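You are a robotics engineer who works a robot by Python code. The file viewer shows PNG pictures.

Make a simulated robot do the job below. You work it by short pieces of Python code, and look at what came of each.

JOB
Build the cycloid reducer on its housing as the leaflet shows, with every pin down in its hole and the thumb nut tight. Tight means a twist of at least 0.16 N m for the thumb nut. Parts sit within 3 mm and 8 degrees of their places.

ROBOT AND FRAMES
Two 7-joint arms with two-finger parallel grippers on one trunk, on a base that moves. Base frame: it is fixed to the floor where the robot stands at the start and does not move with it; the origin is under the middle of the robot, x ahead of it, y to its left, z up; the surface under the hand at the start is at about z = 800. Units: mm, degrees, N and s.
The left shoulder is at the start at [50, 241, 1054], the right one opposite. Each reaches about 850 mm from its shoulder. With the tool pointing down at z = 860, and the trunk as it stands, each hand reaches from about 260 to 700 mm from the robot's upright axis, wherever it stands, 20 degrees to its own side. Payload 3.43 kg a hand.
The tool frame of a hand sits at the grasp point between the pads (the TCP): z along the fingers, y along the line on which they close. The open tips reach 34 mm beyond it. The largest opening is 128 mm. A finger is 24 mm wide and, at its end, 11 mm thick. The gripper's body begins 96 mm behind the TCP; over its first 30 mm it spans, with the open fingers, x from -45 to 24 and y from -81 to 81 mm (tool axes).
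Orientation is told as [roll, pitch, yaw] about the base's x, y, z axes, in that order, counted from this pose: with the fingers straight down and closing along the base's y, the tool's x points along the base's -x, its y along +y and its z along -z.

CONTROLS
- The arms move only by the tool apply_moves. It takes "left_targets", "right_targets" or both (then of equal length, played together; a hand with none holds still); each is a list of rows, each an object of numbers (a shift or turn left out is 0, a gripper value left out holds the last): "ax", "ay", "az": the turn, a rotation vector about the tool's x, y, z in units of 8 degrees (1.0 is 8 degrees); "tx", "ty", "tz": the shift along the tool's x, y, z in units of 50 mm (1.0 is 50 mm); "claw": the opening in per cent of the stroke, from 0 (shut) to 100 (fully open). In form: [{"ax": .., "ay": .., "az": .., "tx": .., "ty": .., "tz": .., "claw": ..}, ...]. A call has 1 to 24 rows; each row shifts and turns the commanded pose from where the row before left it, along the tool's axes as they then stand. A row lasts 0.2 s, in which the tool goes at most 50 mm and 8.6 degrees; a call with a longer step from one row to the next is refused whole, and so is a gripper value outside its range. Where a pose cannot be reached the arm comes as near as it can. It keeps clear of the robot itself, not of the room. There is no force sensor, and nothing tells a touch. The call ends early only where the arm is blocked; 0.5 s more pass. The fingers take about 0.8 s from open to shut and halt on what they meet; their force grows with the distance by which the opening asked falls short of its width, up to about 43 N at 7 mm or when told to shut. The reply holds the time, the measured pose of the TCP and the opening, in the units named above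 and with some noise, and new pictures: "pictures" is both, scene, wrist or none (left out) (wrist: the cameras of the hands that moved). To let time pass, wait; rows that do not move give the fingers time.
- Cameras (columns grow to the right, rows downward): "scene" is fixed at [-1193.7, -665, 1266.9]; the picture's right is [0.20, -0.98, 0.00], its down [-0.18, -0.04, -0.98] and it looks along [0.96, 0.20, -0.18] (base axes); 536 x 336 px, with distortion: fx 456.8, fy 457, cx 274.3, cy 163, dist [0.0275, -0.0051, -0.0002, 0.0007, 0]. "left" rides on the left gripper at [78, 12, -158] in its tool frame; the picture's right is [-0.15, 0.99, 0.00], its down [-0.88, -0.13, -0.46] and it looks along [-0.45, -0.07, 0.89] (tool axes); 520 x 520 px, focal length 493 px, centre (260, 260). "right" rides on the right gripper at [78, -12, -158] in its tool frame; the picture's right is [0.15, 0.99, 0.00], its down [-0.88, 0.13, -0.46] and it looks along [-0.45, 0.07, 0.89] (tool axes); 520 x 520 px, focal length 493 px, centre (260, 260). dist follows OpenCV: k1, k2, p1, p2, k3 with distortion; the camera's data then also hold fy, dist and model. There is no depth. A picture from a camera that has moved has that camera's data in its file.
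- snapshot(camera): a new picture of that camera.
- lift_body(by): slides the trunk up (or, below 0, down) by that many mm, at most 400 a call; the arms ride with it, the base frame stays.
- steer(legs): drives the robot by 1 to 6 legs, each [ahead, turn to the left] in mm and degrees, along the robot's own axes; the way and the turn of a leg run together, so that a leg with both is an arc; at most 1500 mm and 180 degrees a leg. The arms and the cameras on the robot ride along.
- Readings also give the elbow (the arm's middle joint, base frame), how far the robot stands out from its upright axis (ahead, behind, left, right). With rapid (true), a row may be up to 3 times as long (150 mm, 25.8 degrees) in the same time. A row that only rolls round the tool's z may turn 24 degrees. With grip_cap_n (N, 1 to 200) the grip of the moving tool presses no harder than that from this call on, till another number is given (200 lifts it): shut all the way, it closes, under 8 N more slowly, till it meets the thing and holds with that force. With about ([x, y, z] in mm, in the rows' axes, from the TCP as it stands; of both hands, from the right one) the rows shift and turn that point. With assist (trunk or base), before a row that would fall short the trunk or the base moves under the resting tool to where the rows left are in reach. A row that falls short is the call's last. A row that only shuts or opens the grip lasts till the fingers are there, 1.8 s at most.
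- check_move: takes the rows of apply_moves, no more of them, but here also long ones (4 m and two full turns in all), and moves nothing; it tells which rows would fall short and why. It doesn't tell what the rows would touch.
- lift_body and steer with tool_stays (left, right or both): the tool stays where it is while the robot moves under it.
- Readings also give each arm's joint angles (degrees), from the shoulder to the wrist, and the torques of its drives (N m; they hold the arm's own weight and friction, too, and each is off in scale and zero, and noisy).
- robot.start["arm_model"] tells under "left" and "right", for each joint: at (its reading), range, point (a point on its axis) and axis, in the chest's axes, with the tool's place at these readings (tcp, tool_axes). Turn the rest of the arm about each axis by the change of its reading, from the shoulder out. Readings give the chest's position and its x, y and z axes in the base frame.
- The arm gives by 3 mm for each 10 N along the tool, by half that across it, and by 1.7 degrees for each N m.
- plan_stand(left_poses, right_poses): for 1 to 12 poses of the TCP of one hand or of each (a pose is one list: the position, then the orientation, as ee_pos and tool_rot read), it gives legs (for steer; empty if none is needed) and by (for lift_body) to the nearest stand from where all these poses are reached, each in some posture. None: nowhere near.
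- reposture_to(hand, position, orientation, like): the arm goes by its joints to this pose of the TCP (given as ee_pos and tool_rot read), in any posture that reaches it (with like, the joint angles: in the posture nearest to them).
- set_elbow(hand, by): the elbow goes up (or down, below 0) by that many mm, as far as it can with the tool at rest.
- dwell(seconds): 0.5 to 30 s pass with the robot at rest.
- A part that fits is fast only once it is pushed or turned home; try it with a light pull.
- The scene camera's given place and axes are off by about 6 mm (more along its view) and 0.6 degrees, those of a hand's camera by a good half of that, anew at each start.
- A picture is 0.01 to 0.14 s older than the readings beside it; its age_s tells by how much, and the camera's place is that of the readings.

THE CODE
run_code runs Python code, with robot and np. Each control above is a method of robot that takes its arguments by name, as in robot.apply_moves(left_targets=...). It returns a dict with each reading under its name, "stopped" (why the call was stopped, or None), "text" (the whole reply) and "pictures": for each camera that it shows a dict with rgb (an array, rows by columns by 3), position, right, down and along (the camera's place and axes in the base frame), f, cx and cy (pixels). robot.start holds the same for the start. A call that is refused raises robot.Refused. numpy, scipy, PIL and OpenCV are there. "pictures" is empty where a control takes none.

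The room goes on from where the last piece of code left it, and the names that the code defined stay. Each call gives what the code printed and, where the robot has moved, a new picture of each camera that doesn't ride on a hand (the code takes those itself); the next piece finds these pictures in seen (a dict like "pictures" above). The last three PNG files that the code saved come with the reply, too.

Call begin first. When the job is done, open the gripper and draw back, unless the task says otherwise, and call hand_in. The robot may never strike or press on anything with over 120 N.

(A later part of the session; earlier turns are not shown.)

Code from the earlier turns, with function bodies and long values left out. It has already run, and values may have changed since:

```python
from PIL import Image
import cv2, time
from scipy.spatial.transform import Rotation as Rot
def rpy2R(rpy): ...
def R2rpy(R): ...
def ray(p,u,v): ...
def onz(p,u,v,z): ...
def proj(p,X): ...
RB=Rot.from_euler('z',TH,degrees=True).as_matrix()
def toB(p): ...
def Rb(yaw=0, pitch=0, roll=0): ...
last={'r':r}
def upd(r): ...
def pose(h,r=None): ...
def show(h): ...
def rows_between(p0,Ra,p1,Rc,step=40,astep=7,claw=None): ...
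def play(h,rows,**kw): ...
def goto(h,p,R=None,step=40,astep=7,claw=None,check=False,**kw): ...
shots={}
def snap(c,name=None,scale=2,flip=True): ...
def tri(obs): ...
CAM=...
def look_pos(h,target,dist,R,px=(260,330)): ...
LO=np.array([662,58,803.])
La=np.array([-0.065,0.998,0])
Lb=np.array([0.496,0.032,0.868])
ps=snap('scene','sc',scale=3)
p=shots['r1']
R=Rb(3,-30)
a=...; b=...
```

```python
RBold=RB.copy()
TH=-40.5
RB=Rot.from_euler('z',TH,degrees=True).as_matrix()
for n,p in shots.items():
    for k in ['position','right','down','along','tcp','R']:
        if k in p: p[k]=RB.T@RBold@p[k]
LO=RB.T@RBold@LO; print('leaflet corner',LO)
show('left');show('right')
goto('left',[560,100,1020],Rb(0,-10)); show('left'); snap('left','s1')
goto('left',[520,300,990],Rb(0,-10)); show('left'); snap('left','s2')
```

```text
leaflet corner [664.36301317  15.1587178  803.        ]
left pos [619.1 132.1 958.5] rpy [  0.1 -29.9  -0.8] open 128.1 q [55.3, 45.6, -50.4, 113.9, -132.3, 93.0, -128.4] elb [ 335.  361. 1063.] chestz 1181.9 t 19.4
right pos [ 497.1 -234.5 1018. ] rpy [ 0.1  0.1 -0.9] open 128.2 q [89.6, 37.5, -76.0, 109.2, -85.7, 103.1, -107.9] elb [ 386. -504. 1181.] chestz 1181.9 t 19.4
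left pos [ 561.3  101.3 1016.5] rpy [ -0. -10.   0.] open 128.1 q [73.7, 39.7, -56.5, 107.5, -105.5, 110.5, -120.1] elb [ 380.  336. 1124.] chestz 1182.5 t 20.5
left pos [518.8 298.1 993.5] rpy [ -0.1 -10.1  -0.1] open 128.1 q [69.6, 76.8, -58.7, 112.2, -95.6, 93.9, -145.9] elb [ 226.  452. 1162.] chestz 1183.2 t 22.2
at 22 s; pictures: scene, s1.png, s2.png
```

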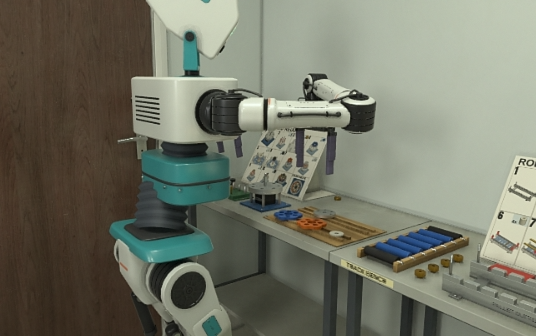

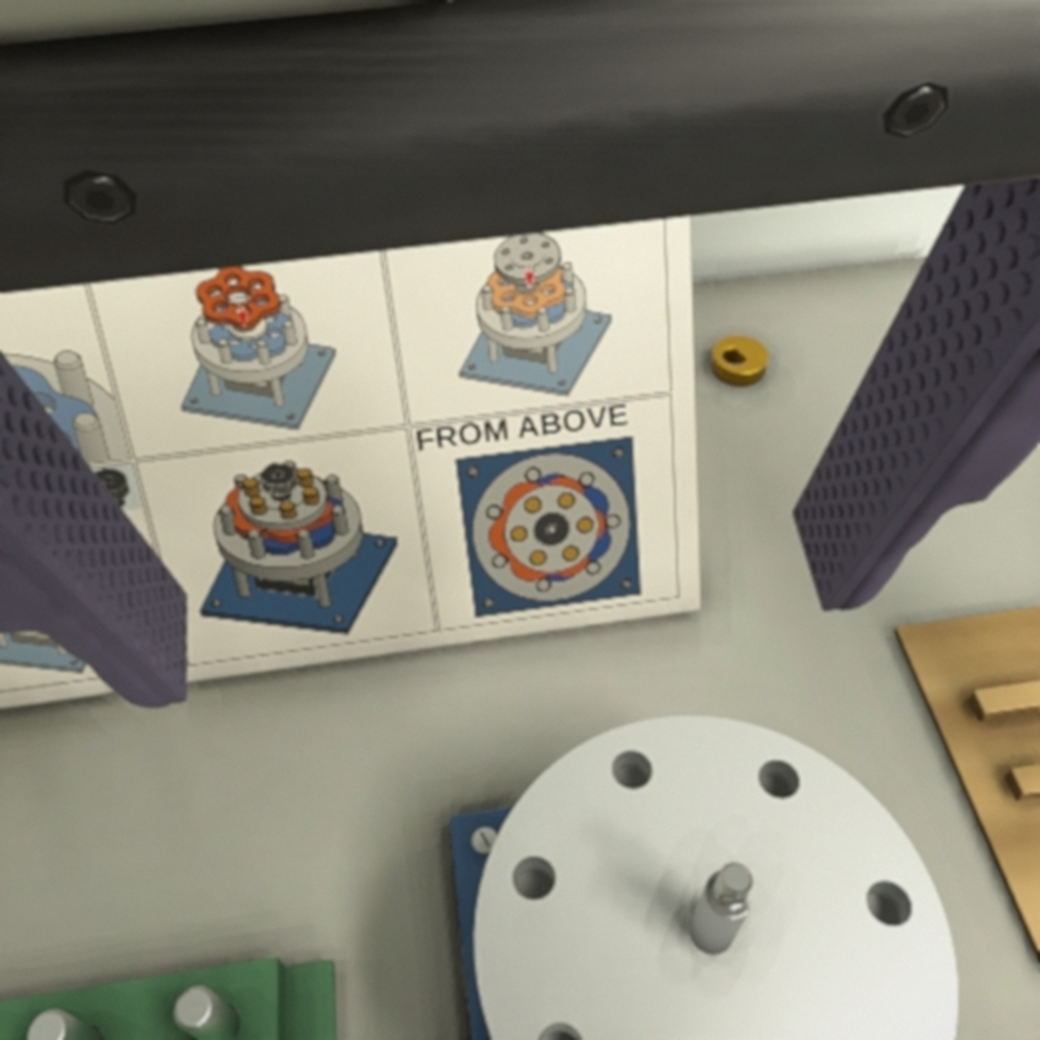

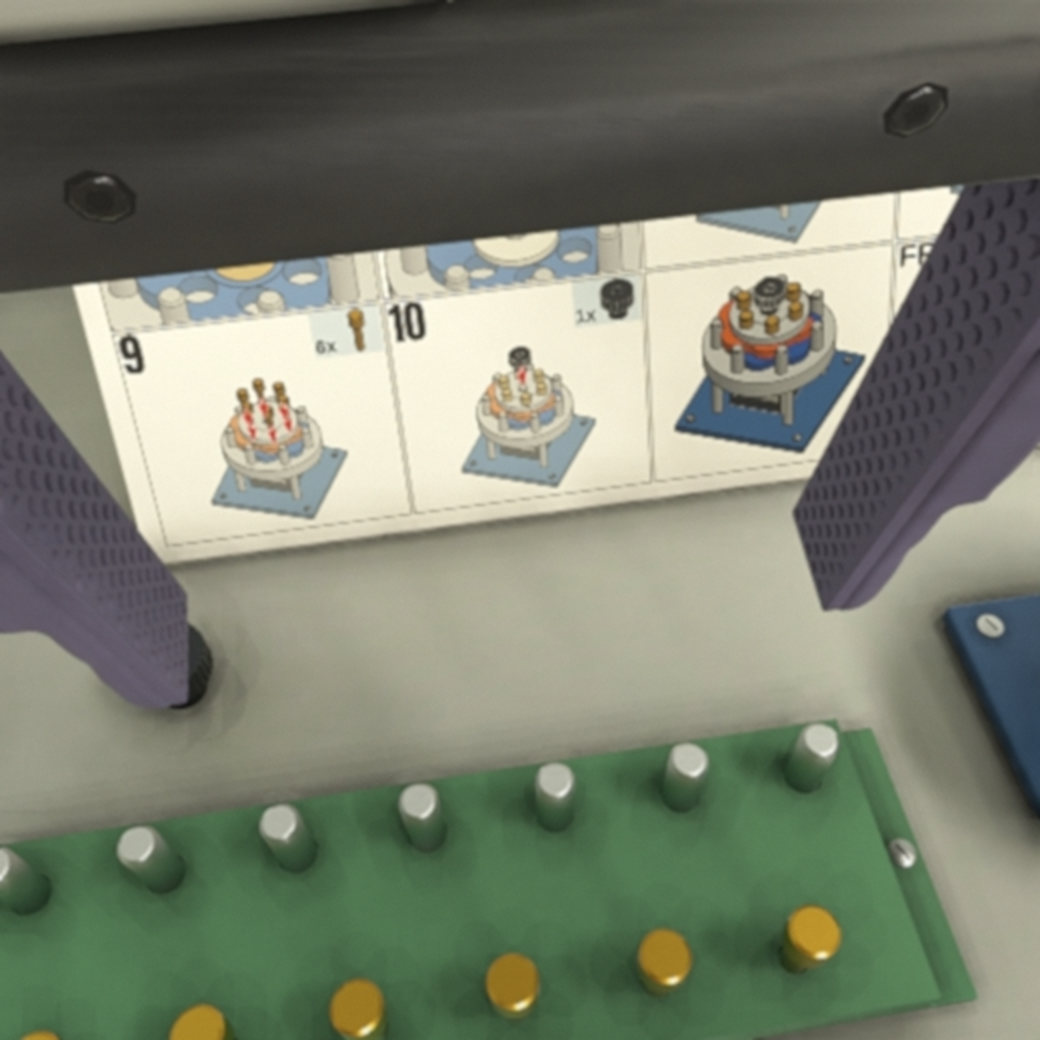

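```python
L=[]
for i in range(12):
    r=upd(robot.dwell(seconds=0.5)); p,R=pose('left'); p2,R2=pose('right'); L.append(np.r_[p,R2rpy(R),p2,R2rpy(R2),r['left_opening']])
L=np.array(L); np.set_printoptions(suppress=True,precision=2,linewidth=200)
print(L); print(L.mean(0)); print(L.std(0))
P=np.array([snap('left')['position'] for i in range(8)]); print(P.mean(0),P.std(0))
print(robot.snapshot(camera='left').keys())
```

```text
[[ 518.87  297.71  993.7     0.1   -10.2    -0.    497.18 -234.75 1017.9     0.1     0.     -0.7   128.1 ]
 [ 518.94  297.63  993.8     0.1   -10.2    -0.    497.12 -234.68 1018.      0.1     0.     -0.7   128.1 ]
 [ 518.94  297.63  993.7     0.1   -10.2    -0.    497.12 -234.68 1017.9     0.1     0.     -0.7   128.1 ]
 [ 518.94  297.63  993.7     0.1   -10.2    -0.    497.12 -234.68 1017.9     0.1     0.     -0.7   128.1 ]
 [ 518.94  297.63  993.7     0.1   -10.2    -0.    497.12 -234.68 1017.9     0.1     0.     -0.7   128.1 ]
 [ 518.87  297.71  993.7     0.1   -10.2    -0.    497.12 -234.68 1017.9     0.1     0.     -0.7   128.1 ]
 [ 518.87  297.71  993.7     0.1   -10.2    -0.    497.12 -234.68 1017.9     0.1     0.     -0.7   128.1 ]
 [ 518.94  297.63  993.7     0.1   -10.2    -0.    497.12 -234.68 1017.9     0.1     0.     -0.7   128.1 ]
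 [ 518.94  297.63  993.7     0.1   -10.2    -0.    497.12 -234.68 1017.9     0.1     0.     -0.7   128.1 ]
 [ 518.94  297.63  993.7     0.1   -10.2    -0.    497.12 -234.68 1017.9     0.1     0.     -0.7   128.1 ]
 [ 518.94  297.63  993.7     0.1   -10.2    -0.    497.12 -234.68 1017.9     0.1     0.     -0.7   128.1 ]
 [ 518.94  297.63  993.7     0.1   -10.2    -0.    497.12 -234.68 1017.9     0.1     0.     -0.7   128.1 ]]
[ 518.92  297.65  993.71    0.1   -10.2    -0.    497.12 -234.68 1017.91    0.1     0.     -0.7   128.1 ]
[0.03 0.03 0.03 0.   0.   0.   0.02 0.02 0.03 0.   0.   0.   0.  ]
[ 416.26  311.46 1134.2 ] [0. 0. 0.]
dict_keys(['stopped', 'text', 'taken', 'pictures'])
at 28 s; pictures: scene
```

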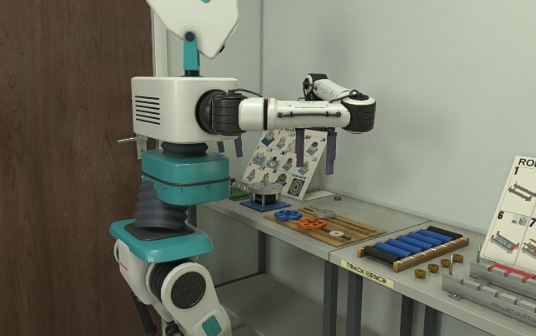

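```python
p=snap('left'); shots['s2b']=p
for n,p in shots.items():
    if 'tcp' in p:
        R=p['R']; print(n,(R.T@(p['position']-p['tcp'])).round(2),np.round(R.T@p['along'],4).tolist(),np.round(R.T@p['right'],4).tolist())
```

```text
leaf0 [  76.97   11.71 -157.69] [-0.4491, -0.0679, 0.8908] [0.1462, -0.9893, -0.0017]
r1 [  78.15  -12.55 -159.2 ] [-0.4511, 0.0666, 0.89] [-0.1472, -0.9891, -0.0005]
l1 [  77.99   12.11 -157.49] [-0.4504, -0.065, 0.8905] [0.147, -0.9891, 0.0021]
l2 [  78.35   11.35 -157.99] [-0.4519, -0.0667, 0.8896] [0.1458, -0.9893, 0.0]
l3 [  77.73   11.6  -158.12] [-0.4507, -0.0648, 0.8903] [0.146, -0.9893, 0.0019]
l4 [  78.48   12.59 -157.57] [-0.453, -0.064, 0.8892] [0.1456, -0.9893, 0.0029]
s1 [  78.35   12.61 -156.89] [-0.4528, -0.068, 0.8889] [0.1469, -0.9891, -0.0008]
s2 [  78.54   13.25 -156.93] [-0.4502, -0.0645, 0.8906] [0.1456, -0.9894, 0.0019]
s2b [  76.18   14.1  -156.44] [-0.4489, -0.0686, 0.8909] [0.1465, -0.9892, -0.0024]
at 28 s; pictures: none, as the robot has not moved
```

```python
def gray(p): return cv2.cvtColor(p['rgb'],cv2.COLOR_RGB2GRAY).astype(np.float32)
def shift(a,b,box=(100,380,420,500)):
    x0,y0,x1,y1=box
    A=gray(a)[y0:y1,x0:x1];B=gray(b)[y0:y1,x0:x1]
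    W=np.eye(2,3,dtype=np.float32)
    cc,W=cv2.findTransformECC(A,B,W,cv2.MOTION_TRANSLATION)
    return W[:,2]
a=shots['s2'];b=shots['s2b']
print(a['position'],b['position'],a['along'],b['along'],shift(a,b))
for i in range(8):
    s=1 if i%2==0 else -1
    r=upd(robot.apply_moves(left_targets=[dict(tx=0.04*s),dict(tx=-0.04*s),{}] if i<4 else [{}],pictures='wrist'))
    q=snap('left'); pp,R=pose('left')
    print(pp,R2rpy(R),'cam',q['position'],toB(r['pictures']['left']['position']),(q['along']*1000).round(1),shift(b,q))
```

```text
[ 414.01  311.78 1134.2 ] [ 416.26  311.46 1134.2 ] [ 0.6  -0.07 -0.8 ] [ 0.6  -0.07 -0.8 ] [-0.31  0.44]
[519.93 299.4  993.1 ] [  0.1 -10.1   0. ] cam [ 415.4   311.39 1133.4 ] [ 415.4   311.39 1133.4 ] [ 598.2  -66.2 -798.7] [1.47 0.54]
[520.05 299.11 993.2 ] [  0.1 -10.2  -0. ] cam [ 415.44  311.03 1133.4 ] [ 415.44  311.03 1133.4 ] [ 598.9  -65.8 -798.2] [1.28 1.33]
[519.64 299.42 993.  ] [  0.1 -10.1   0. ] cam [ 415.12  311.41 1133.3 ] [ 415.12  311.41 1133.3 ] [ 598.2  -66.  -798.7] [1.51 0.09]
[519.77 299.27 993.3 ] [  0.1 -10.2  -0. ] cam [ 414.93  310.85 1135.1 ] [ 414.93  310.85 1135.1 ] [ 599.9  -66.  -797.3] [0.53 0.61]
[519.84 299.19 993.2 ] [  0.1 -10.2  -0. ] cam [ 415.07  310.84 1135.  ] [ 415.07  310.84 1135.  ] [ 599.7  -66.3 -797.4] [0.32 0.68]
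[519.77 299.27 993.1 ] [  0.1 -10.2  -0. ] cam [ 415.01  310.92 1134.9 ] [ 415.01  310.92 1134.9 ] [ 599.5  -66.3 -797.6] [0.46 0.46]
[519.71 299.35 993.1 ] [  0.1 -10.2  -0. ] cam [ 415.01  310.92 1134.9 ] [ 415.01  310.92 1134.9 ] [ 599.5  -66.3 -797.6] [0.46 0.44]
[519.71 299.35 993.1 ] [  0.1 -10.2  -0. ] cam [ 415.01  310.92 1135.  ] [ 415.01  310.92 1135.  ] [ 599.5  -66.2 -797.6] [0.5  0.47]
at 32 s; pictures: scene
```

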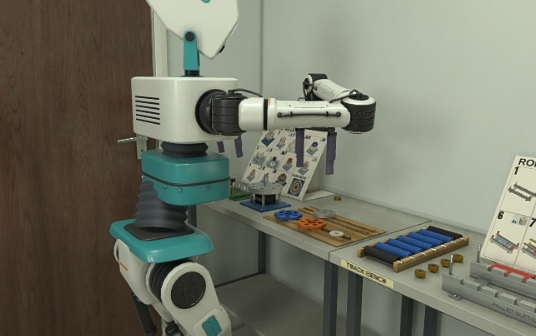

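```python
cmd={'left':[np.array([519.4,298.9,993.4]),Rb(0,-10.15,0.05)],'right':[np.array([497.1,-234.6,1017.7]),Rb(-0.8,0,0)]}
def resync(h):
    p,R=pose(h); cmd[h]=[p,R]
def err(h):
    p,R=pose(h); return np.r_[p-cmd[h][0],np.degrees(Rot.from_matrix(R@cmd[h][1].T).as_rotvec())]
def go(h,p=None,R=None,d=None,step=40,astep=7,claw=None,settle=1,quiet=False,**kw):
    p0,Ra=cmd[h]
    if R is None: R=Ra
    p=p0.copy() if p is None else np.asarray(p,float)
    if d is not None: p=p+np.asarray(d,float)
    rows=rows_between(p0,Ra,p,R,step,astep,claw)+[{}]*settle
    r=play(h,rows,**kw)
    cmd[h]=[p.copy(),R.copy()]
    e=err(h)
    bad=r.get('stopped') or 'out of reach' in r['text'] or 'short' in r['text']
    if bad: print('!!',r['text'])
    if np.linalg.norm(e[:3])>2.8 or np.linalg.norm(e[3:])>0.8: print('  large err',h,e)
    elif not quiet: print('  ',h,p,'err',e,'open',r[h+'_opening'],'q6,7',r[h+'_joint angles'][5:],'elb',toB(r[h+'_elbow']).round())
    if bad: raise RuntimeError('move fell short')
    return r
def chk(h,p,R=None):
    p0,Ra=cmd[h]
    rows=rows_between(p0,Ra,np.asarray(p,float),Ra if R is None else R,60,15)
    return robot.check_move(**{h+'_targets':rows})['text']
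_snap=snap
def snap(c,name=None,scale=2,save=True):
    p=_snap(c,name if save else None,scale)
    if c!='scene':
        p['cp'],p['cR']=cmd[c][0].copy(),cmd[c][1].copy(); p['hand']=c; p['open']=last['r'][c+'_opening']
    if name: shots[name]=p
    return p
go('left',[490,200,1000],Rb(0,-3)); snap('left','c0')
go('left',[500,60,1000],Rb(0,0)); snap('left','c1')
show('left')
```

```text
left [ 490.  200. 1000.] err [ 0.54  0.92 -0.4   0.2  -0.2   0.21] open 128.1 q6,7 [104.8, -126.6] elb [ 295.  420. 1148.]
   left [ 500.   60. 1000.] err [ 1.5  -0.17 -0.3   0.3  -0.   -0.  ] open 128.1 q6,7 [102.5, -108.0] elb [ 392.  330. 1173.]
left pos [501.5  59.8 999.7] rpy [ 0.3  0.  -0. ] open 128.1 q [85.5, 39.0, -75.4, 110.6, -89.3, 102.5, -108.0] elb [ 392.  330. 1173.] chestz 1186.8 t 34.7
at 35 s; pictures: scene, c0.png, c1.png
```

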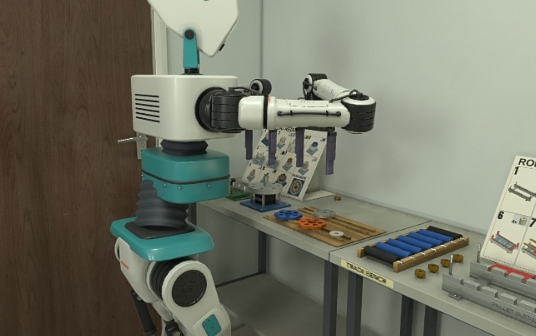

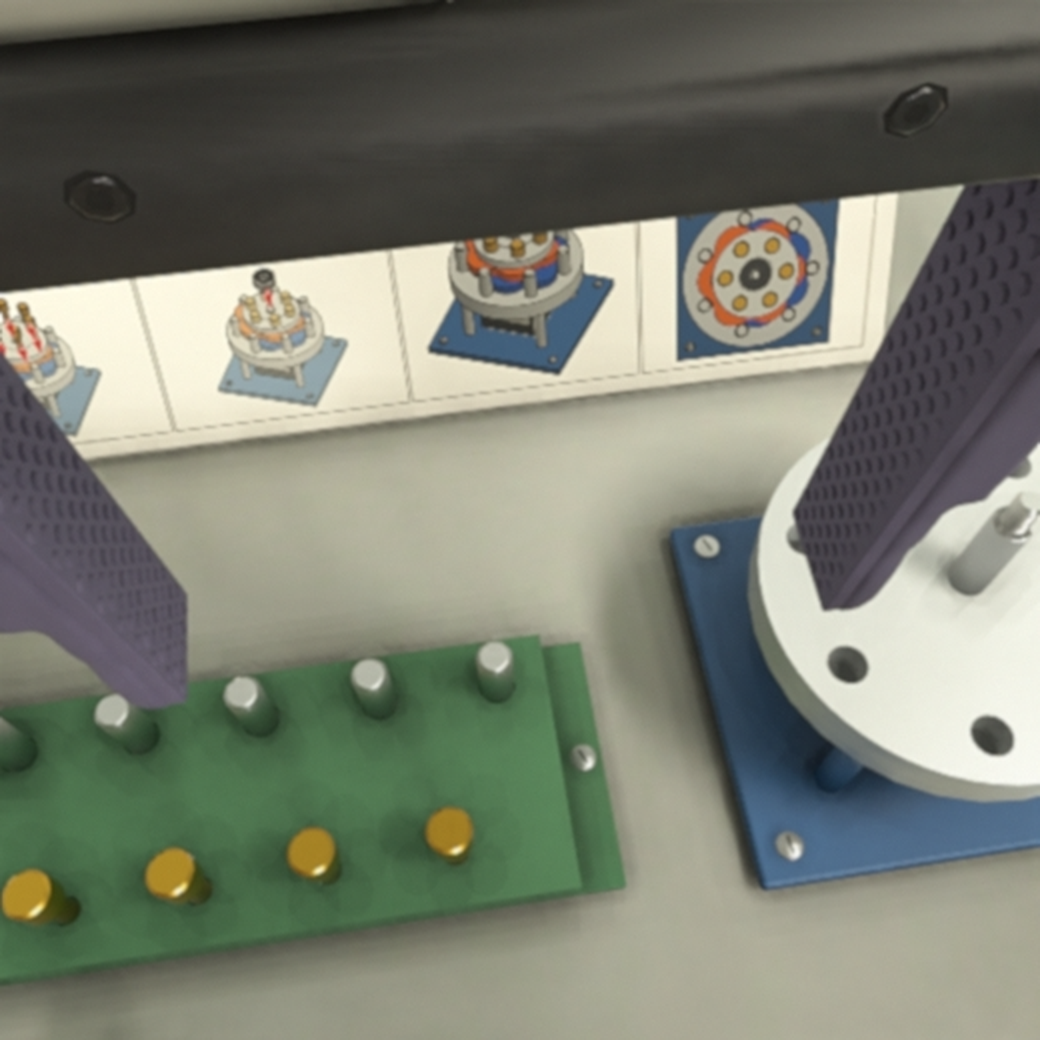

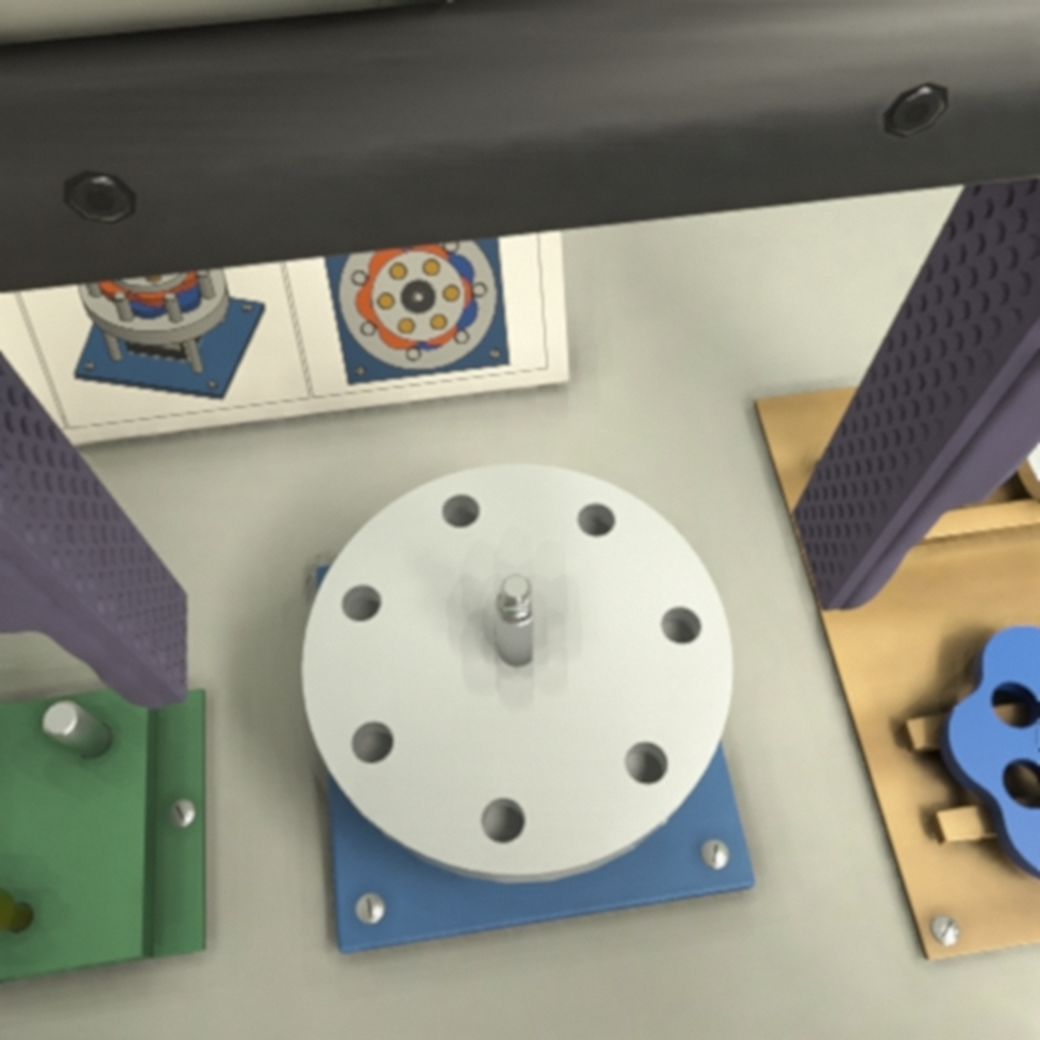

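```python
S=shots
def T2(*a): return tri([(S[n],u/2-0.25,v/2-0.25) for n,u,v in a])
print('hole FL',T2(('c1',372,742),('c0',848,664),('s1',560,1045)))
print('hole F',T2(('c1',503,820),('c0',992,735)))
print('hole BL',T2(('c1',460,511),('s1',631,769)))
print('shaft top',T2(('c1',516,587),('s1',735,878),('c0',1028,503)))
print('screw',T2(('c1',370,908),('c0',789,846)))
print('pin top',T2(('c1',62,717),('c0',494,657),('s2',819,742)))
print('brass top',T2(('c0',449,829),('s2',813,933)))
print('brass cam',T2(('s1',740,355),('l1',970,878)))
cal=['c0','c1']
for i,(P,yaw,pit) in enumerate([([505,65,985],-45,0),([520,60,990],45,0),([525,55,985],90,0),([530,70,990],135,0),([520,65,985],180,0)]):
    go('left',P,Rb(yaw,pit),astep=8); n='c%d'%(i+2); snap('left',n,save=i in(2,4)); cal.append(n)
```

```text
hole FL [500.05 104.37 878.  ]
hole F [472.85  70.59 878.15]
hole BL [569.28  70.98 879.32]
shaft top [522.04  59.48 922.83]
screw [463.22 117.43 811.13]
pin top [531.23 207.48 844.27]
brass top [476.19 228.25 846.35]
brass cam [800.23 -39.59 811.42]
   left [505.  65. 985.] err [ 1.39  0.19 -0.4   0.07  0.21 -0.1 ] open 128.1 q6,7 [101.3, -154.8] elb [ 388.  334. 1165.]
   left [520.  60. 990.] err [ 0.19 -0.65 -0.8  -0.    0.42  0.1 ] open 128.1 q6,7 [102.0, -66.7] elb [ 394.  324. 1165.]
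   left [525.  55. 985.] err [ 0.27  0.41 -2.1   0.1   0.    0.2 ] open 128.1 q6,7 [102.0, -21.9] elb [ 399.  321. 1161.]
   left [530.  70. 990.] err [-0.06 -1.13 -2.    0.14  0.14  0.4 ] open 128.1 q6,7 [100.6, 21.2] elb [ 394.  330. 1170.]
   left [520.  65. 985.] err [ 0.62 -1.07 -0.2   0.    0.   -0.  ] open 128.1 q6,7 [100.1, 67.8] elb [ 390.  330. 1169.]
at 45 s; pictures: scene, c4.png, c6.png
```

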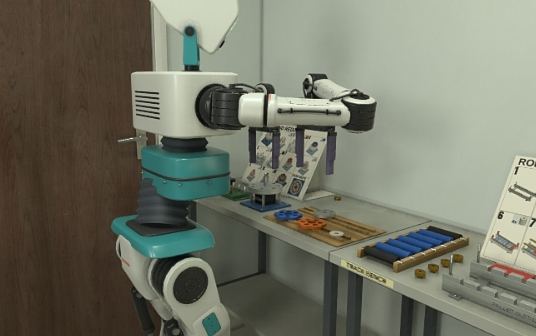

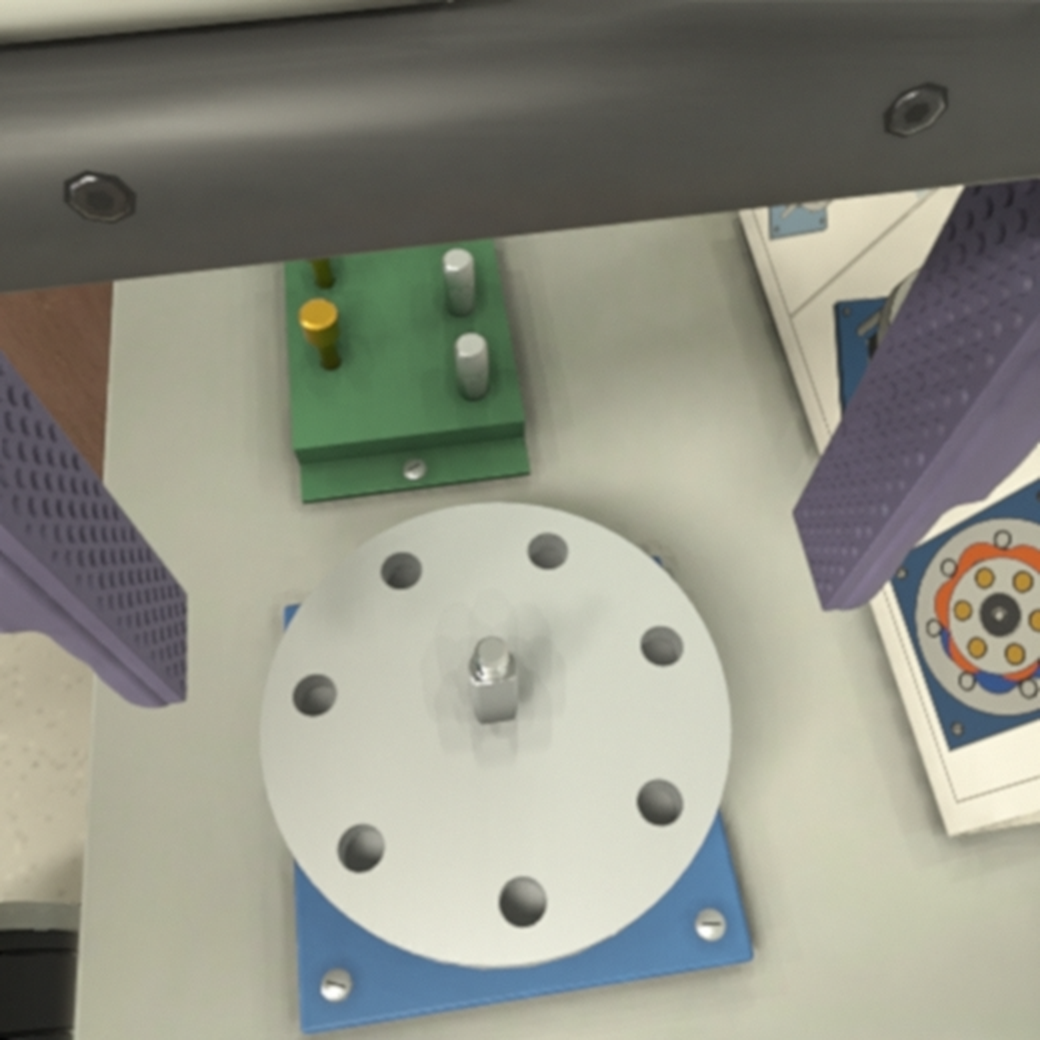

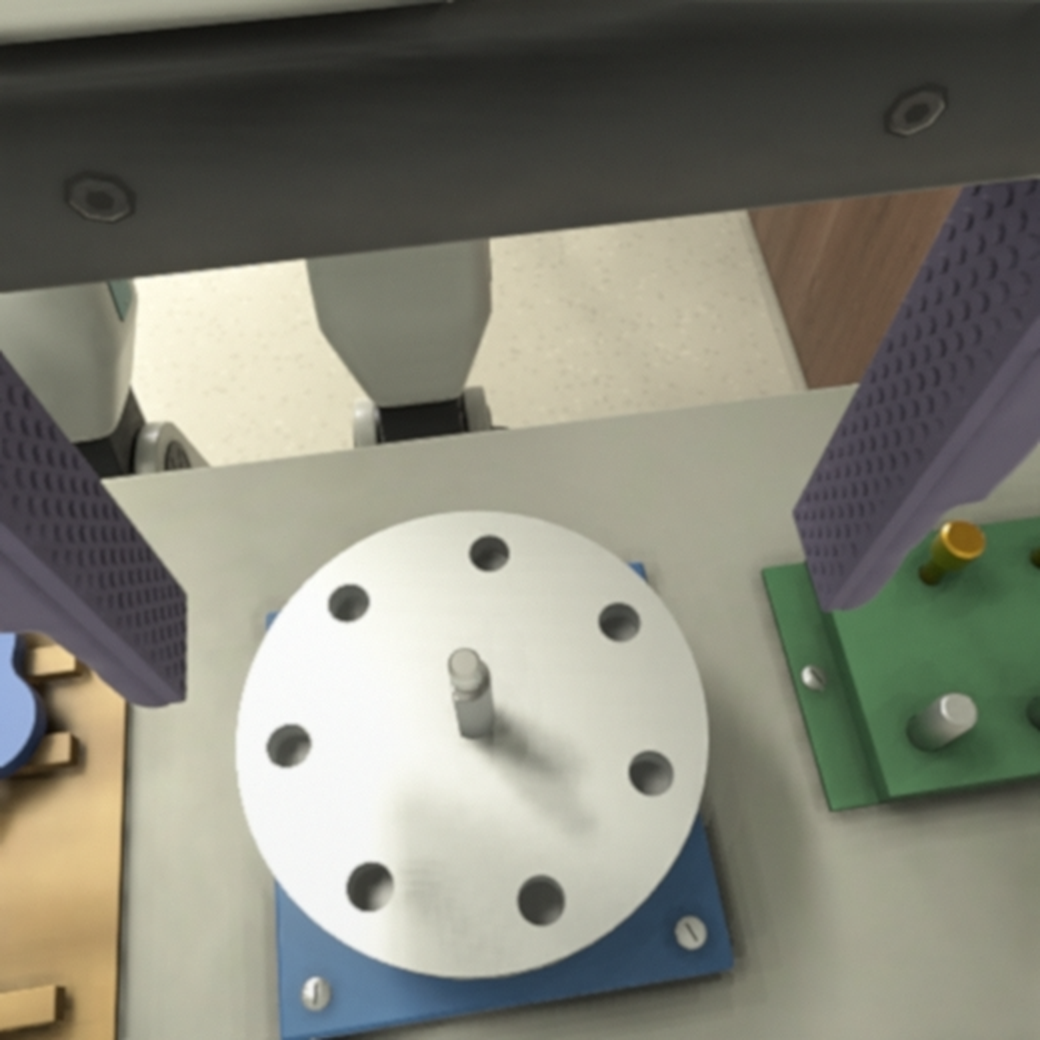

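```python
HC=np.array([522,60,878.])
views=[(225,0,0,260,(260,340)),(180,-20,0,270,(260,330)),(135,0,15,280,(280,340)),(90,-20,0,250,(260,340)),(90,-35,0,260,(260,330)),(45,-15,-15,300,(250,330)),(0,-30,0,260,(260,340)),(0,-15,15,330,(260,330)),(0,0,-15,280,(260,340)),(-30,-20,0,250,(260,340)),(0,0,0,245,(260,330))]
for i,(yaw,pit,rol,d,px) in enumerate(views):
    R=Rb(yaw,pit,rol); P=look_pos('left',HC,d,R,px)
    tipz=min((P+R@np.array([sx*12,sy*75,34]))[2] for sx in(-1,1) for sy in(-1,1))
    if tipz<900: P[2]+=900-tipz
    t=chk('left',P,R)
    print(i,P,round(tipz),t[:150])
    if 'every row' not in t: continue
    go('left',P,R,astep=8); n='d%d'%i; snap('left',n,save=i in(4,6,10)); cal.append(n)
```

```text
0 [522.49  60.73 967.47] 933 every row is in reach
   left [522.49  60.73 967.47] err [ 1.27 -0.17 -0.47  0.    0.    0.3 ] open 128.1 q6,7 [99.2, 112.8] elb [ 390.  329. 1156.]
1 [563.66  58.98 966.38] 930 every row is in reach
   left [563.66  58.98 966.38] err [-1.24  0.81  0.12  0.19  0.1   0.13] open 128.1 q6,7 [105.0, 49.5] elb [ 426.  267. 1180.]
2 [537.45  68.05 985.65] 933 every row is in reach
   left [537.45  68.05 985.65] err [ 1.93 -0.98 -1.25  0.42  0.14 -0.1 ] open 128.1 q6,7 [96.1, 10.1] elb [ 388.  334. 1173.]
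3 [522.63  34.69 953.87] 918 every row is in reach
   left [522.63  34.69 953.87] err [-0.22 -1.19 -1.47  0.2   0.09 -0.07] open 128.1 q6,7 [100.7, -13.9] elb [ 436.  238. 1220.]
4 [521.46   4.95 946.68] 912 left hand would fall short: row 1 (row 1: the arm would meet the other arm; short by 4.0 mm and 2.0 degrees; the last pose is in reach with the trunk 
5 [465.75  44.96 991.04] 937 every row is in reach
   left [465.75  44.96 991.04] err [-0.19 -1.87 -0.14  0.07 -0.21 -0.03] open 128.1 q6,7 [85.9, -42.3] elb [ 376.  346. 1237.]
6 [476.52  59.83 955.05] 920 every row is in reach
   left [476.52  59.83 955.05] err [ 0.76  0.49 -2.15  0.17  0.1  -0.3 ] open 128.1 q6,7 [81.5, -78.1] elb [ 374.  354. 1229.]
7 [ 455.96   23.92 1015.38] 962 every row is in reach
   left [ 455.96   23.92 1015.38] err [ 1.25  0.32 -0.98  0.29  0.1  -0.02] open 128.1 q6,7 [97.0, -81.7] elb [ 411.  261. 1282.]
8 [515.07  88.8  982.62] 930 every row is in reach
   left [515.07  88.8  982.62] err [ 0.76 -0.02 -1.52 -0.1   0.2   0.  ] open 128.1 q6,7 [78.4, -123.8] elb [ 338.  391. 1205.]
9 [499.77  72.11 953.87] 918 every row is in reach
   left [499.77  72.11 953.87] err [ 0.75  0.57 -1.87  0.24 -0.14  0.  ] open 128.1 q6,7 [71.6, -132.2] elb [ 333.  395. 1197.]
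10 [521.13  59.82 951.66] 918 every row is in reach
   left [521.13  59.82 951.66] err [ 1.15 -0.91 -1.16  0.1   0.5   0.1 ] open 128.1 q6,7 [85.4, -112.3] elb [ 392.  327. 1210.]
at 61 s; pictures: scene, d6.png, d10.png
```

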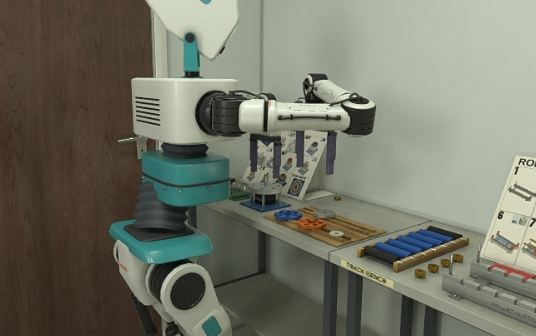

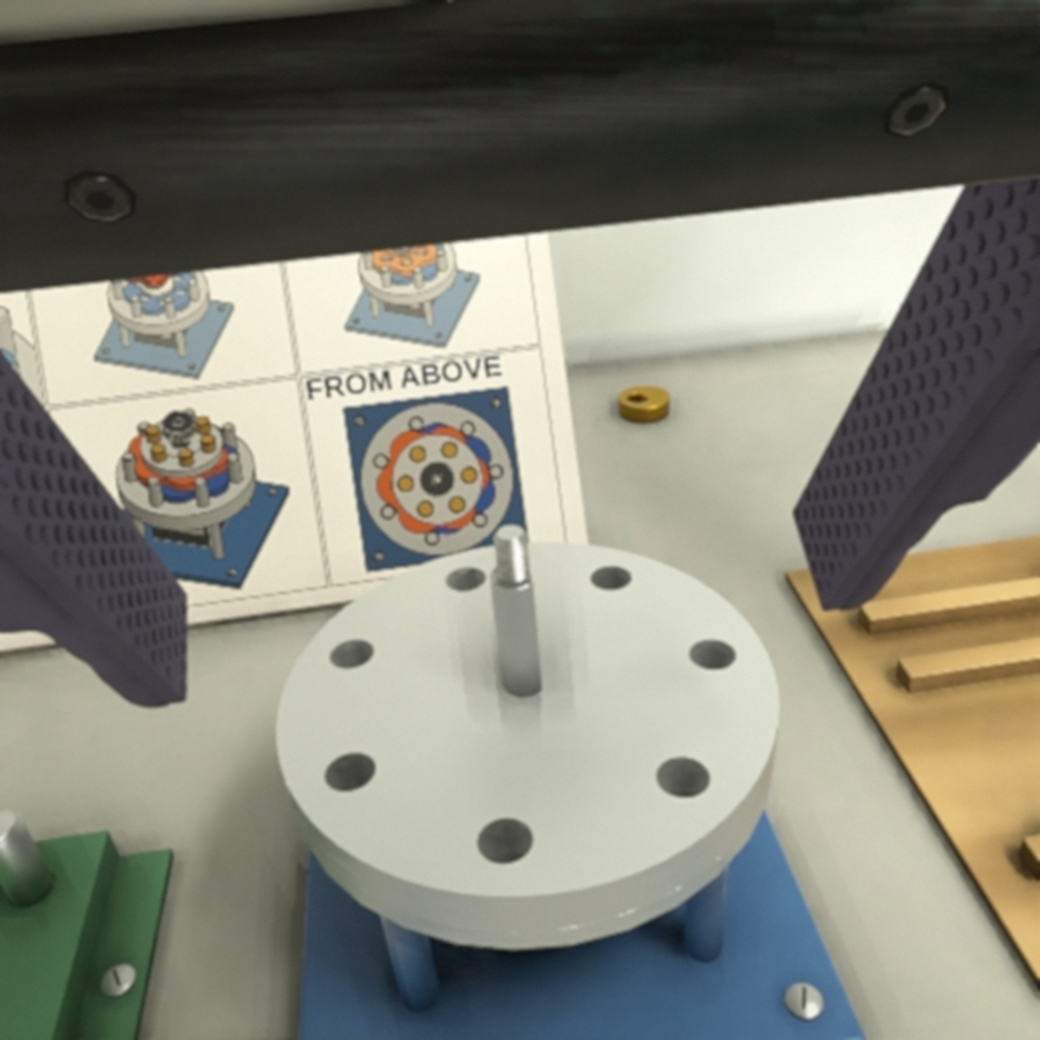

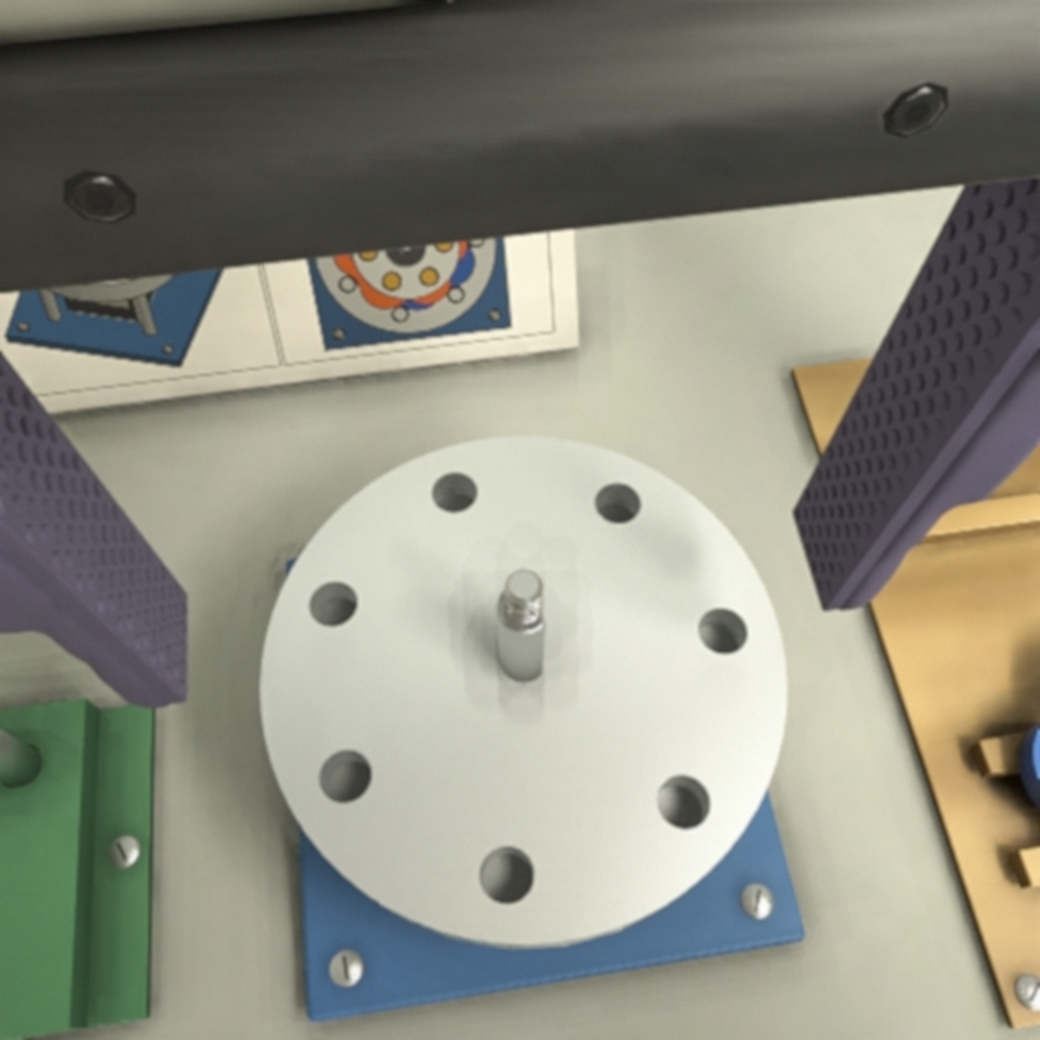

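```python
from scipy.ndimage import map_coordinates, gaussian_filter1d
from scipy.optimize import least_squares
def fingermask():
    m=np.zeros((520,520),np.uint8)
    for poly in ([(0,0),(520,0),(520,95),(0,152)],[(0,165),(100,292),(100,358),(70,360),(0,325)],[(475,90),(520,90),(520,235),(428,312),(406,312),(390,255)]):
        cv2.fillPoly(m,[np.array(poly,np.int32)],1)
    return m
FM=fingermask()
def rim(p,c,r,sign=1,w=2.0,n=48,img=None,mask=None,minG=4,angs=None):
    # edge points of a horizontal circle (centre c, radius r); sign=+1: brighter outside. returns 3D points on the plane & pixels
    g=gray(p) if img is None else img
    angs=np.linspace(0,2*np.pi,n,endpoint=False) if angs is None else np.radians(angs)
    rs=np.arange(r-w,r+w+1e-6,0.05); out=[]
    for a in angs:
        X=c+np.outer(rs,[np.cos(a),np.sin(a),0]); uv=proj(p,X)
        if uv.min()<2 or uv.max()>517: continue
        if mask is not None and mask[uv[:,1].astype(int),uv[:,0].astype(int)].any(): continue
        pr=map_coordinates(g,[uv[:,1],uv[:,0]],order=3,mode='nearest',prefilter=False)
        d=gaussian_filter1d(pr,3,order=1)*20
        d=np.abs(d) if sign==0 else d*sign
        k=np.argmax(d)
        if k<3 or k>len(rs)-4 or d[k]<minG: continue
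        out.append(X[k])
    return np.array(out)
def circfit(X,r=None):
    c0=X[:,:2].mean(0)
    if r is None:
        s=least_squares(lambda q:np.linalg.norm(X[:,:2]-q[:2],axis=1)-q[2],[*c0,np.linalg.norm(X[:,:2]-c0,axis=1).mean()],loss='soft_l1',f_scale=0.1)
        return np.r_[s.x[:2],X[0,2]],s.x[2],np.median(np.abs(s.fun))
    s=least_squares(lambda q:np.linalg.norm(X[:,:2]-q,axis=1)-r,c0,loss='soft_l1',f_scale=0.1)
    return np.r_[s.x,X[0,2]],r,np.median(np.abs(s.fun))
def findhole(p,c,r,mask=FM,sign=1,w0=4):
    for w in (w0,2.5,1.2):
        X=rim(p,c,r,sign,w,mask=mask)
        if len(X)<(16 if w>2 else 40): return None
        c,rr,e=circfit(X)
    return c,rr,e
a0=np.degrees(np.arctan2(70.59-60,472.85-522))
H0=[np.array([521.7+50*np.cos(np.radians(a0+k*360/7)),60+50*np.sin(np.radians(a0+k*360/7)),878.]) for k in range(7)]
obs={}
for n in cal:
    p=S[n]; o={}; rr=[]
    # coarse shift by darkness
    g=cv2.GaussianBlur(gray(p),(0,0),4); best=None
    for dx in np.arange(-8,8.1,1):
        for dy in np.arange(-8,8.1,1):
            uv=proj(p,np.array(H0)+[dx,dy,0]).round().astype(int); ok=(uv.min(1)>10)&(uv.max(1)<510); uv=uv[ok]; uv=uv[FM[uv[:,1],uv[:,0]]==0]
            if len(uv)<2: continue
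            s=g[uv[:,1],uv[:,0]].mean()
            if best is None or s<best[0]: best=(s,dx,dy)
    for k in range(7):
        f=findhole(p,H0[k]+[best[1],best[2],0],5.7,w0=3)
        if f and f[2]<0.15: o[k]=proj(p,f[0]); rr.append(f[1])
    obs[n]=o; print(n,best[1:],len(o),np.round(rr,2))
```

```text
c0 (np.float64(0.0), np.float64(0.0)) 2 [5.82 5.82]
c1 (np.float64(-1.0), np.float64(-1.0)) 7 [5.96 5.92 5.87 5.83 5.87 5.9  5.92]
c2 (np.float64(2.0), np.float64(-1.0)) 7 [5.88 5.77 5.78 5.79 5.84 5.91 5.92]
c3 (np.float64(-3.0), np.float64(-4.0)) 7 [5.95 5.96 5.96 5.91 5.9  5.92 5.92]
c4 (np.float64(-4.0), np.float64(-6.0)) 7 [5.94 5.97 5.96 5.96 5.95 5.93 5.93]
c5 (np.float64(-3.0), np.float64(-8.0)) 7 [5.89 5.92 5.94 5.96 5.98 5.95 5.91]
c6 (np.float64(1.0), np.float64(-8.0)) 7 [5.81 5.8  5.83 5.89 5.93 5.94 5.88]
d0 (np.float64(2.0), np.float64(-7.0)) 7 [5.76 5.72 5.72 5.8  5.9  5.93 5.86]
d1 (np.float64(3.0), np.float64(-8.0)) 7 [5.73 5.71 5.75 5.8  5.85 5.87 5.77]
d2 (np.float64(-1.0), np.float64(-6.0)) 7 [5.8  5.82 5.84 5.91 5.97 5.94 5.86]
d3 (np.float64(-4.0), np.float64(-6.0)) 7 [5.96 6.03 6.06 6.04 5.96 5.9  5.89]
d5 (np.float64(-3.0), np.float64(-3.0)) 7 [5.96 5.95 5.92 5.84 5.75 5.85 5.91]
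d6 (np.float64(-2.0), np.float64(-2.0)) 7 [5.95 5.93 5.85 5.76 5.82 5.85 5.89]
d7 (np.float64(0.0), np.float64(-3.0)) 7 [5.93 5.93 5.89 5.84 5.9  5.85 5.83]
d8 (np.float64(0.0), np.float64(-1.0)) 7 [5.88 5.83 5.78 5.76 5.84 5.87 5.92]
d9 (np.float64(0.0), np.float64(-1.0)) 6 [5.91 5.87 5.81 5.82 5.9  5.92]
d10 (np.float64(0.0), np.float64(-2.0)) 7 [6.   5.97 5.94 5.89 5.91 5.95 5.98]
at 61 s; pictures: none, as the robot has not moved
```

```python
def nomcam(h):
    c=CAM[h]; M=np.stack([-c['right'],-c['down'],c['along']],1)  # flipped-picture camera axes in tool frame
    U,_,Vt=np.linalg.svd(M); return c['pos'].copy(),U@Vt
# refine nominal axes from the data
for h in ['left']:
    ps_=[p for p in S.values() if p.get('hand')==h]
    print(np.mean([p['R'].T@(p['position']-p['tcp']) for p in ps_],0), (np.mean([p['R'].T@np.stack([p['right'],p['down'],p['along']],1) for p in ps_],0)-nomcam(h)[1])*1000)
def toolest(p,h=None):
    h=h or p['hand']; t,M=nomcam(h)
    if 'g' not in p: p['g']=(p['position'].copy(),np.stack([p['right'],p['down'],p['along']],1))
    C=p['g'][1]; U,_,Vt=np.linalg.svd(C); C=U@Vt
    R2=C@M.T; P2=p['g'][0]-p['R']@t
    R=Rot.from_matrix([p['R'],R2]).mean().as_matrix()
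    return (p['tcp']+P2)/2,R
def mkcam(P,R,he,h,f=492.8):
    t,M=nomcam(h); t=t+he[:3]; M=Rot.from_rotvec(np.radians(he[3:6])).as_matrix()@M
    C=R@M
    return dict(position=P+R@t,right=C[:,0],down=C[:,1],along=C[:,2],f=f,cx=259.5,cy=259.5)
def holes(hq): return np.array([[hq[0]+hq[3]*np.cos(np.radians(hq[4]+k*360/7)),hq[1]+hq[3]*np.sin(np.radians(hq[4]+k*360/7)),hq[2]] for k in range(7)])
names=[n for n in cal if len(obs[n])>=6]
TE={n:toolest(S[n]) for n in names}
def res(x,full=False):
    he=x[:6];hq=x[6:11];Hh=holes(hq);out=[];px=[]
    for i,n in enumerate(names):
        d=x[11+6*i:17+6*i];P,R=TE[n]
        c=mkcam(P+d[:3],Rot.from_rotvec(np.radians(d[3:])).as_matrix()@R,he,'left')
        ks=list(obs[n]); e=(proj(c,Hh[ks])-np.array([obs[n][k] for k in ks])).ravel(); px.append(e)
        out+=[e/0.12,d[:3]/0.45,d[3:]/0.09]
    out+=[he[:3]/4,he[3:]/0.4]
    if full: return np.concatenate(px)
    return np.concatenate(out)
x0=np.r_[np.zeros(6),521.7,57,878,50,a0,np.zeros(6*len(names))]
s=least_squares(res,x0); x=s.x
cov=np.linalg.inv(s.jac.T@s.jac); sd=np.sqrt(np.diag(cov))
print('he',x[:6],sd[:6]);print('housing',x[6:11],sd[6:11]);print('px rms',res(x,True).std())
for i,n in enumerate(names):
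    d=x[11+6*i:17+6*i]; P,R=TE[n]; Rt=Rot.from_rotvec(np.radians(d[3:])).as_matrix()@R
    print(n,d,' true-cmd',P+d[:3]-S[n]['cp'],np.degrees(Rot.from_matrix(Rt@S[n]['cR'].T).as_rotvec()))
```

```text
[  77.5    11.58 -157.97] [[ 1.81  0.09  0.78]
 [ 0.26  1.51 -1.05]
 [-0.35 -0.61  0.31]]
he [ 0.69 -3.84  2.09 -0.02 -0.1   0.07] [0.5  0.37 1.4  0.04 0.04 0.14]
housing [522.46  55.05 874.96  50.21 167.23] [0.13 0.13 0.54 0.26 0.14]
px rms 0.03046579131041241
c1 [ 0.01 -0.26  0.03 -0.01 -0.01  0.05]  true-cmd [ 1.09  0.04 -0.16] [0.29 0.02 0.05]
c2 [-0.27 -0.29  0.71 -0.04 -0.01  0.  ]  true-cmd [ 0.41 -0.28 -0.07] [ 0.09  0.21 -0.15]
c3 [ 0.26 -0.02  0.15  0.03 -0.02 -0.03]  true-cmd [ 0.53 -0.36 -1.04] [-0.02  0.42 -0.01]
c4 [ 0.06 -0.22  0.15  0.01 -0.01 -0.08]  true-cmd [ 0.87  0.61 -1.68] [ 0.11 -0.04  0.08]
c5 [-0.19  0.34 -0.26  0.03 -0.01 -0.05]  true-cmd [-0.74 -0.1  -1.87] [0.16 0.09 0.29]
c6 [-0.19  0.07 -0.25  0.01  0.01 -0.  ]  true-cmd [ 0.04  0.05 -0.75] [ 0.03 -0.03 -0.03]
d0 [ 0.39 -0.36 -0.25  0.01 -0.03  0.  ]  true-cmd [ 0.52 -0.3  -1.66] [0.02 0.   0.29]
d1 [ 0.43  0.3   0.29 -0.   -0.01 -0.01]  true-cmd [-0.86  1.29 -0.4 ] [0.17 0.1  0.01]
d2 [-0.36 -0.56  0.15 -0.01  0.   -0.01]  true-cmd [ 1.1  -0.33 -1.04] [ 0.35  0.03 -0.17]
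d3 [ 0.42  0.29 -1.03 -0.04  0.01 -0.02]  true-cmd [ 0.28 -0.65 -1.83] [ 0.1   0.09 -0.14]
d5 [ 0.17  0.05 -0.65 -0.01  0.07 -0.02]  true-cmd [ 0.07 -1.81 -0.21] [ 0.11 -0.14 -0.07]
d6 [-0.33 -0.09  0.6  -0.02 -0.03 -0.02]  true-cmd [ 0.06 -0.12 -0.61] [ 0.15  0.08 -0.33]
d7 [ 0.3   0.43  0.12 -0.    0.    0.09]  true-cmd [ 2.13  0.91 -1.04] [0.33 0.11 0.  ]
d8 [-0.08  0.51 -0.04  0.02  0.01  0.08]  true-cmd [ 0.69  0.53 -1.61] [-0.07  0.2  -0.  ]
d9 [-0.41 -0.27  0.52 -0.04  0.02  0.01]  true-cmd [-0.03  0.16 -1.42] [ 0.22 -0.09 -0.04]
d10 [-0.21  0.08 -0.23  0.04 -0.02 -0.  ]  true-cmd [ 1.35 -0.74 -1.53] [ 0.18  0.49 -0.03]
at 61 s; pictures: none, as the robot has not moved
```

```python
HE={'left':x[:6].copy(),'right':np.zeros(6)}; HQ=x[6:11].copy(); HOLES=holes(HQ); HC=HQ[:3].copy()
def setcam(p,P,R):
    p.update(mkcam(P,R,HE[p['hand']],p['hand'])); p['P']=P; p['RR']=R
for n,p in S.items():
    if n=='sc': continue
    p.setdefault('hand','right' if n=='r1' else 'left')
    setcam(p,*toolest(p))
for i,n in enumerate(names):
    d=x[11+6*i:17+6*i]; P,R=TE[n]; setcam(S[n],P+d[:3],Rot.from_rotvec(np.radians(d[3:])).as_matrix()@R)
_snap2=snap
def snap(c,name=None,scale=2,save=True):
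    p=_snap2(c,name,scale,save)
    if c!='scene': setcam(p,*toolest(p))
    return p
def crop(p,c,half=40,k=6,marks=(),lines=(),gain=None):
    c=np.asarray(c,float)
    u,v=proj(p,c) if len(c)==3 else c
    N=int(2*half*k); M=np.array([[1/k,0,u-half+0.5/k],[0,1/k,v-half+0.5/k]])
    im=cv2.warpAffine(p['rgb'],M,(N,N),flags=cv2.INTER_CUBIC|cv2.WARP_INVERSE_MAP)
    if gain: im=(255*(im/255.)**gain).astype(np.uint8)
    f=lambda X:((proj(p,X)-[u-half,v-half])*k-0.5)
    for X in marks:
        cv2.drawMarker(im,tuple(f(X).round().astype(int).tolist()),(255,0,0),cv2.MARKER_CROSS,9,1)
    for Ln_ in lines:
        cv2.polylines(im,[(f(np.array(Ln_))*16).round().astype(np.int32)],False,(255,0,60),1,cv2.LINE_AA,4)
    return im
def circ(c,r,n=48,R=None):
    a=np.linspace(0,2*np.pi,n+1); X=r*np.stack([np.cos(a),np.sin(a),0*a],1)
    if R is not None: X=X@R.T
    return np.asarray(c,float)+X
def sheet(ims,name,cols=3):
    h=max(i.shape[0] for i in ims);w=max(i.shape[1] for i in ims);rows=-(-len(ims)//cols)
    o=np.zeros((rows*h,cols*w,3),np.uint8)
    for j,i in enumerate(ims): o[(j//cols)*h:(j//cols)*h+i.shape[0],(j%cols)*w:(j%cols)*w+i.shape[1]]=i
    Image.fromarray(o).save(name+'.png')
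def ortho(p,c,half=30,k=10,gain=None):
    # top view of the plane z=c[2]; up=+u, left=+v
    N=int(2*half*k); g=(np.arange(N)+0.5)/k-half
    X=np.stack([c[0]-g[:,None]+0*g[None,:],c[1]-g[None,:]+0*g[:,None],np.full((N,N),c[2])],-1)
    uv=proj(p,X).astype(np.float32)
    im=cv2.remap(p['rgb'],uv[...,0],uv[...,1],cv2.INTER_CUBIC)
    if gain: im=(255*(im/255.)**gain).astype(np.uint8)
    return im
def odraw(im,c,half,k,lines,col=(255,0,60)):
    for L in lines:
        L=np.array(L); q=np.stack([(c[1]-L[:,1]+half)*k-0.5,(c[0]-L[:,0]+half)*k-0.5],1)
        cv2.polylines(im,[(q*16).round().astype(np.int32)],False,col,1,cv2.LINE_AA,4)
    return im
sheet([crop(S[n],HC+[0,0,22],48,5) for n in ['d6','d9','d5','d3','d2','d1','d0','c4']],'shaft',4)
```

```text
at 61 s; pictures: shaft.png
```

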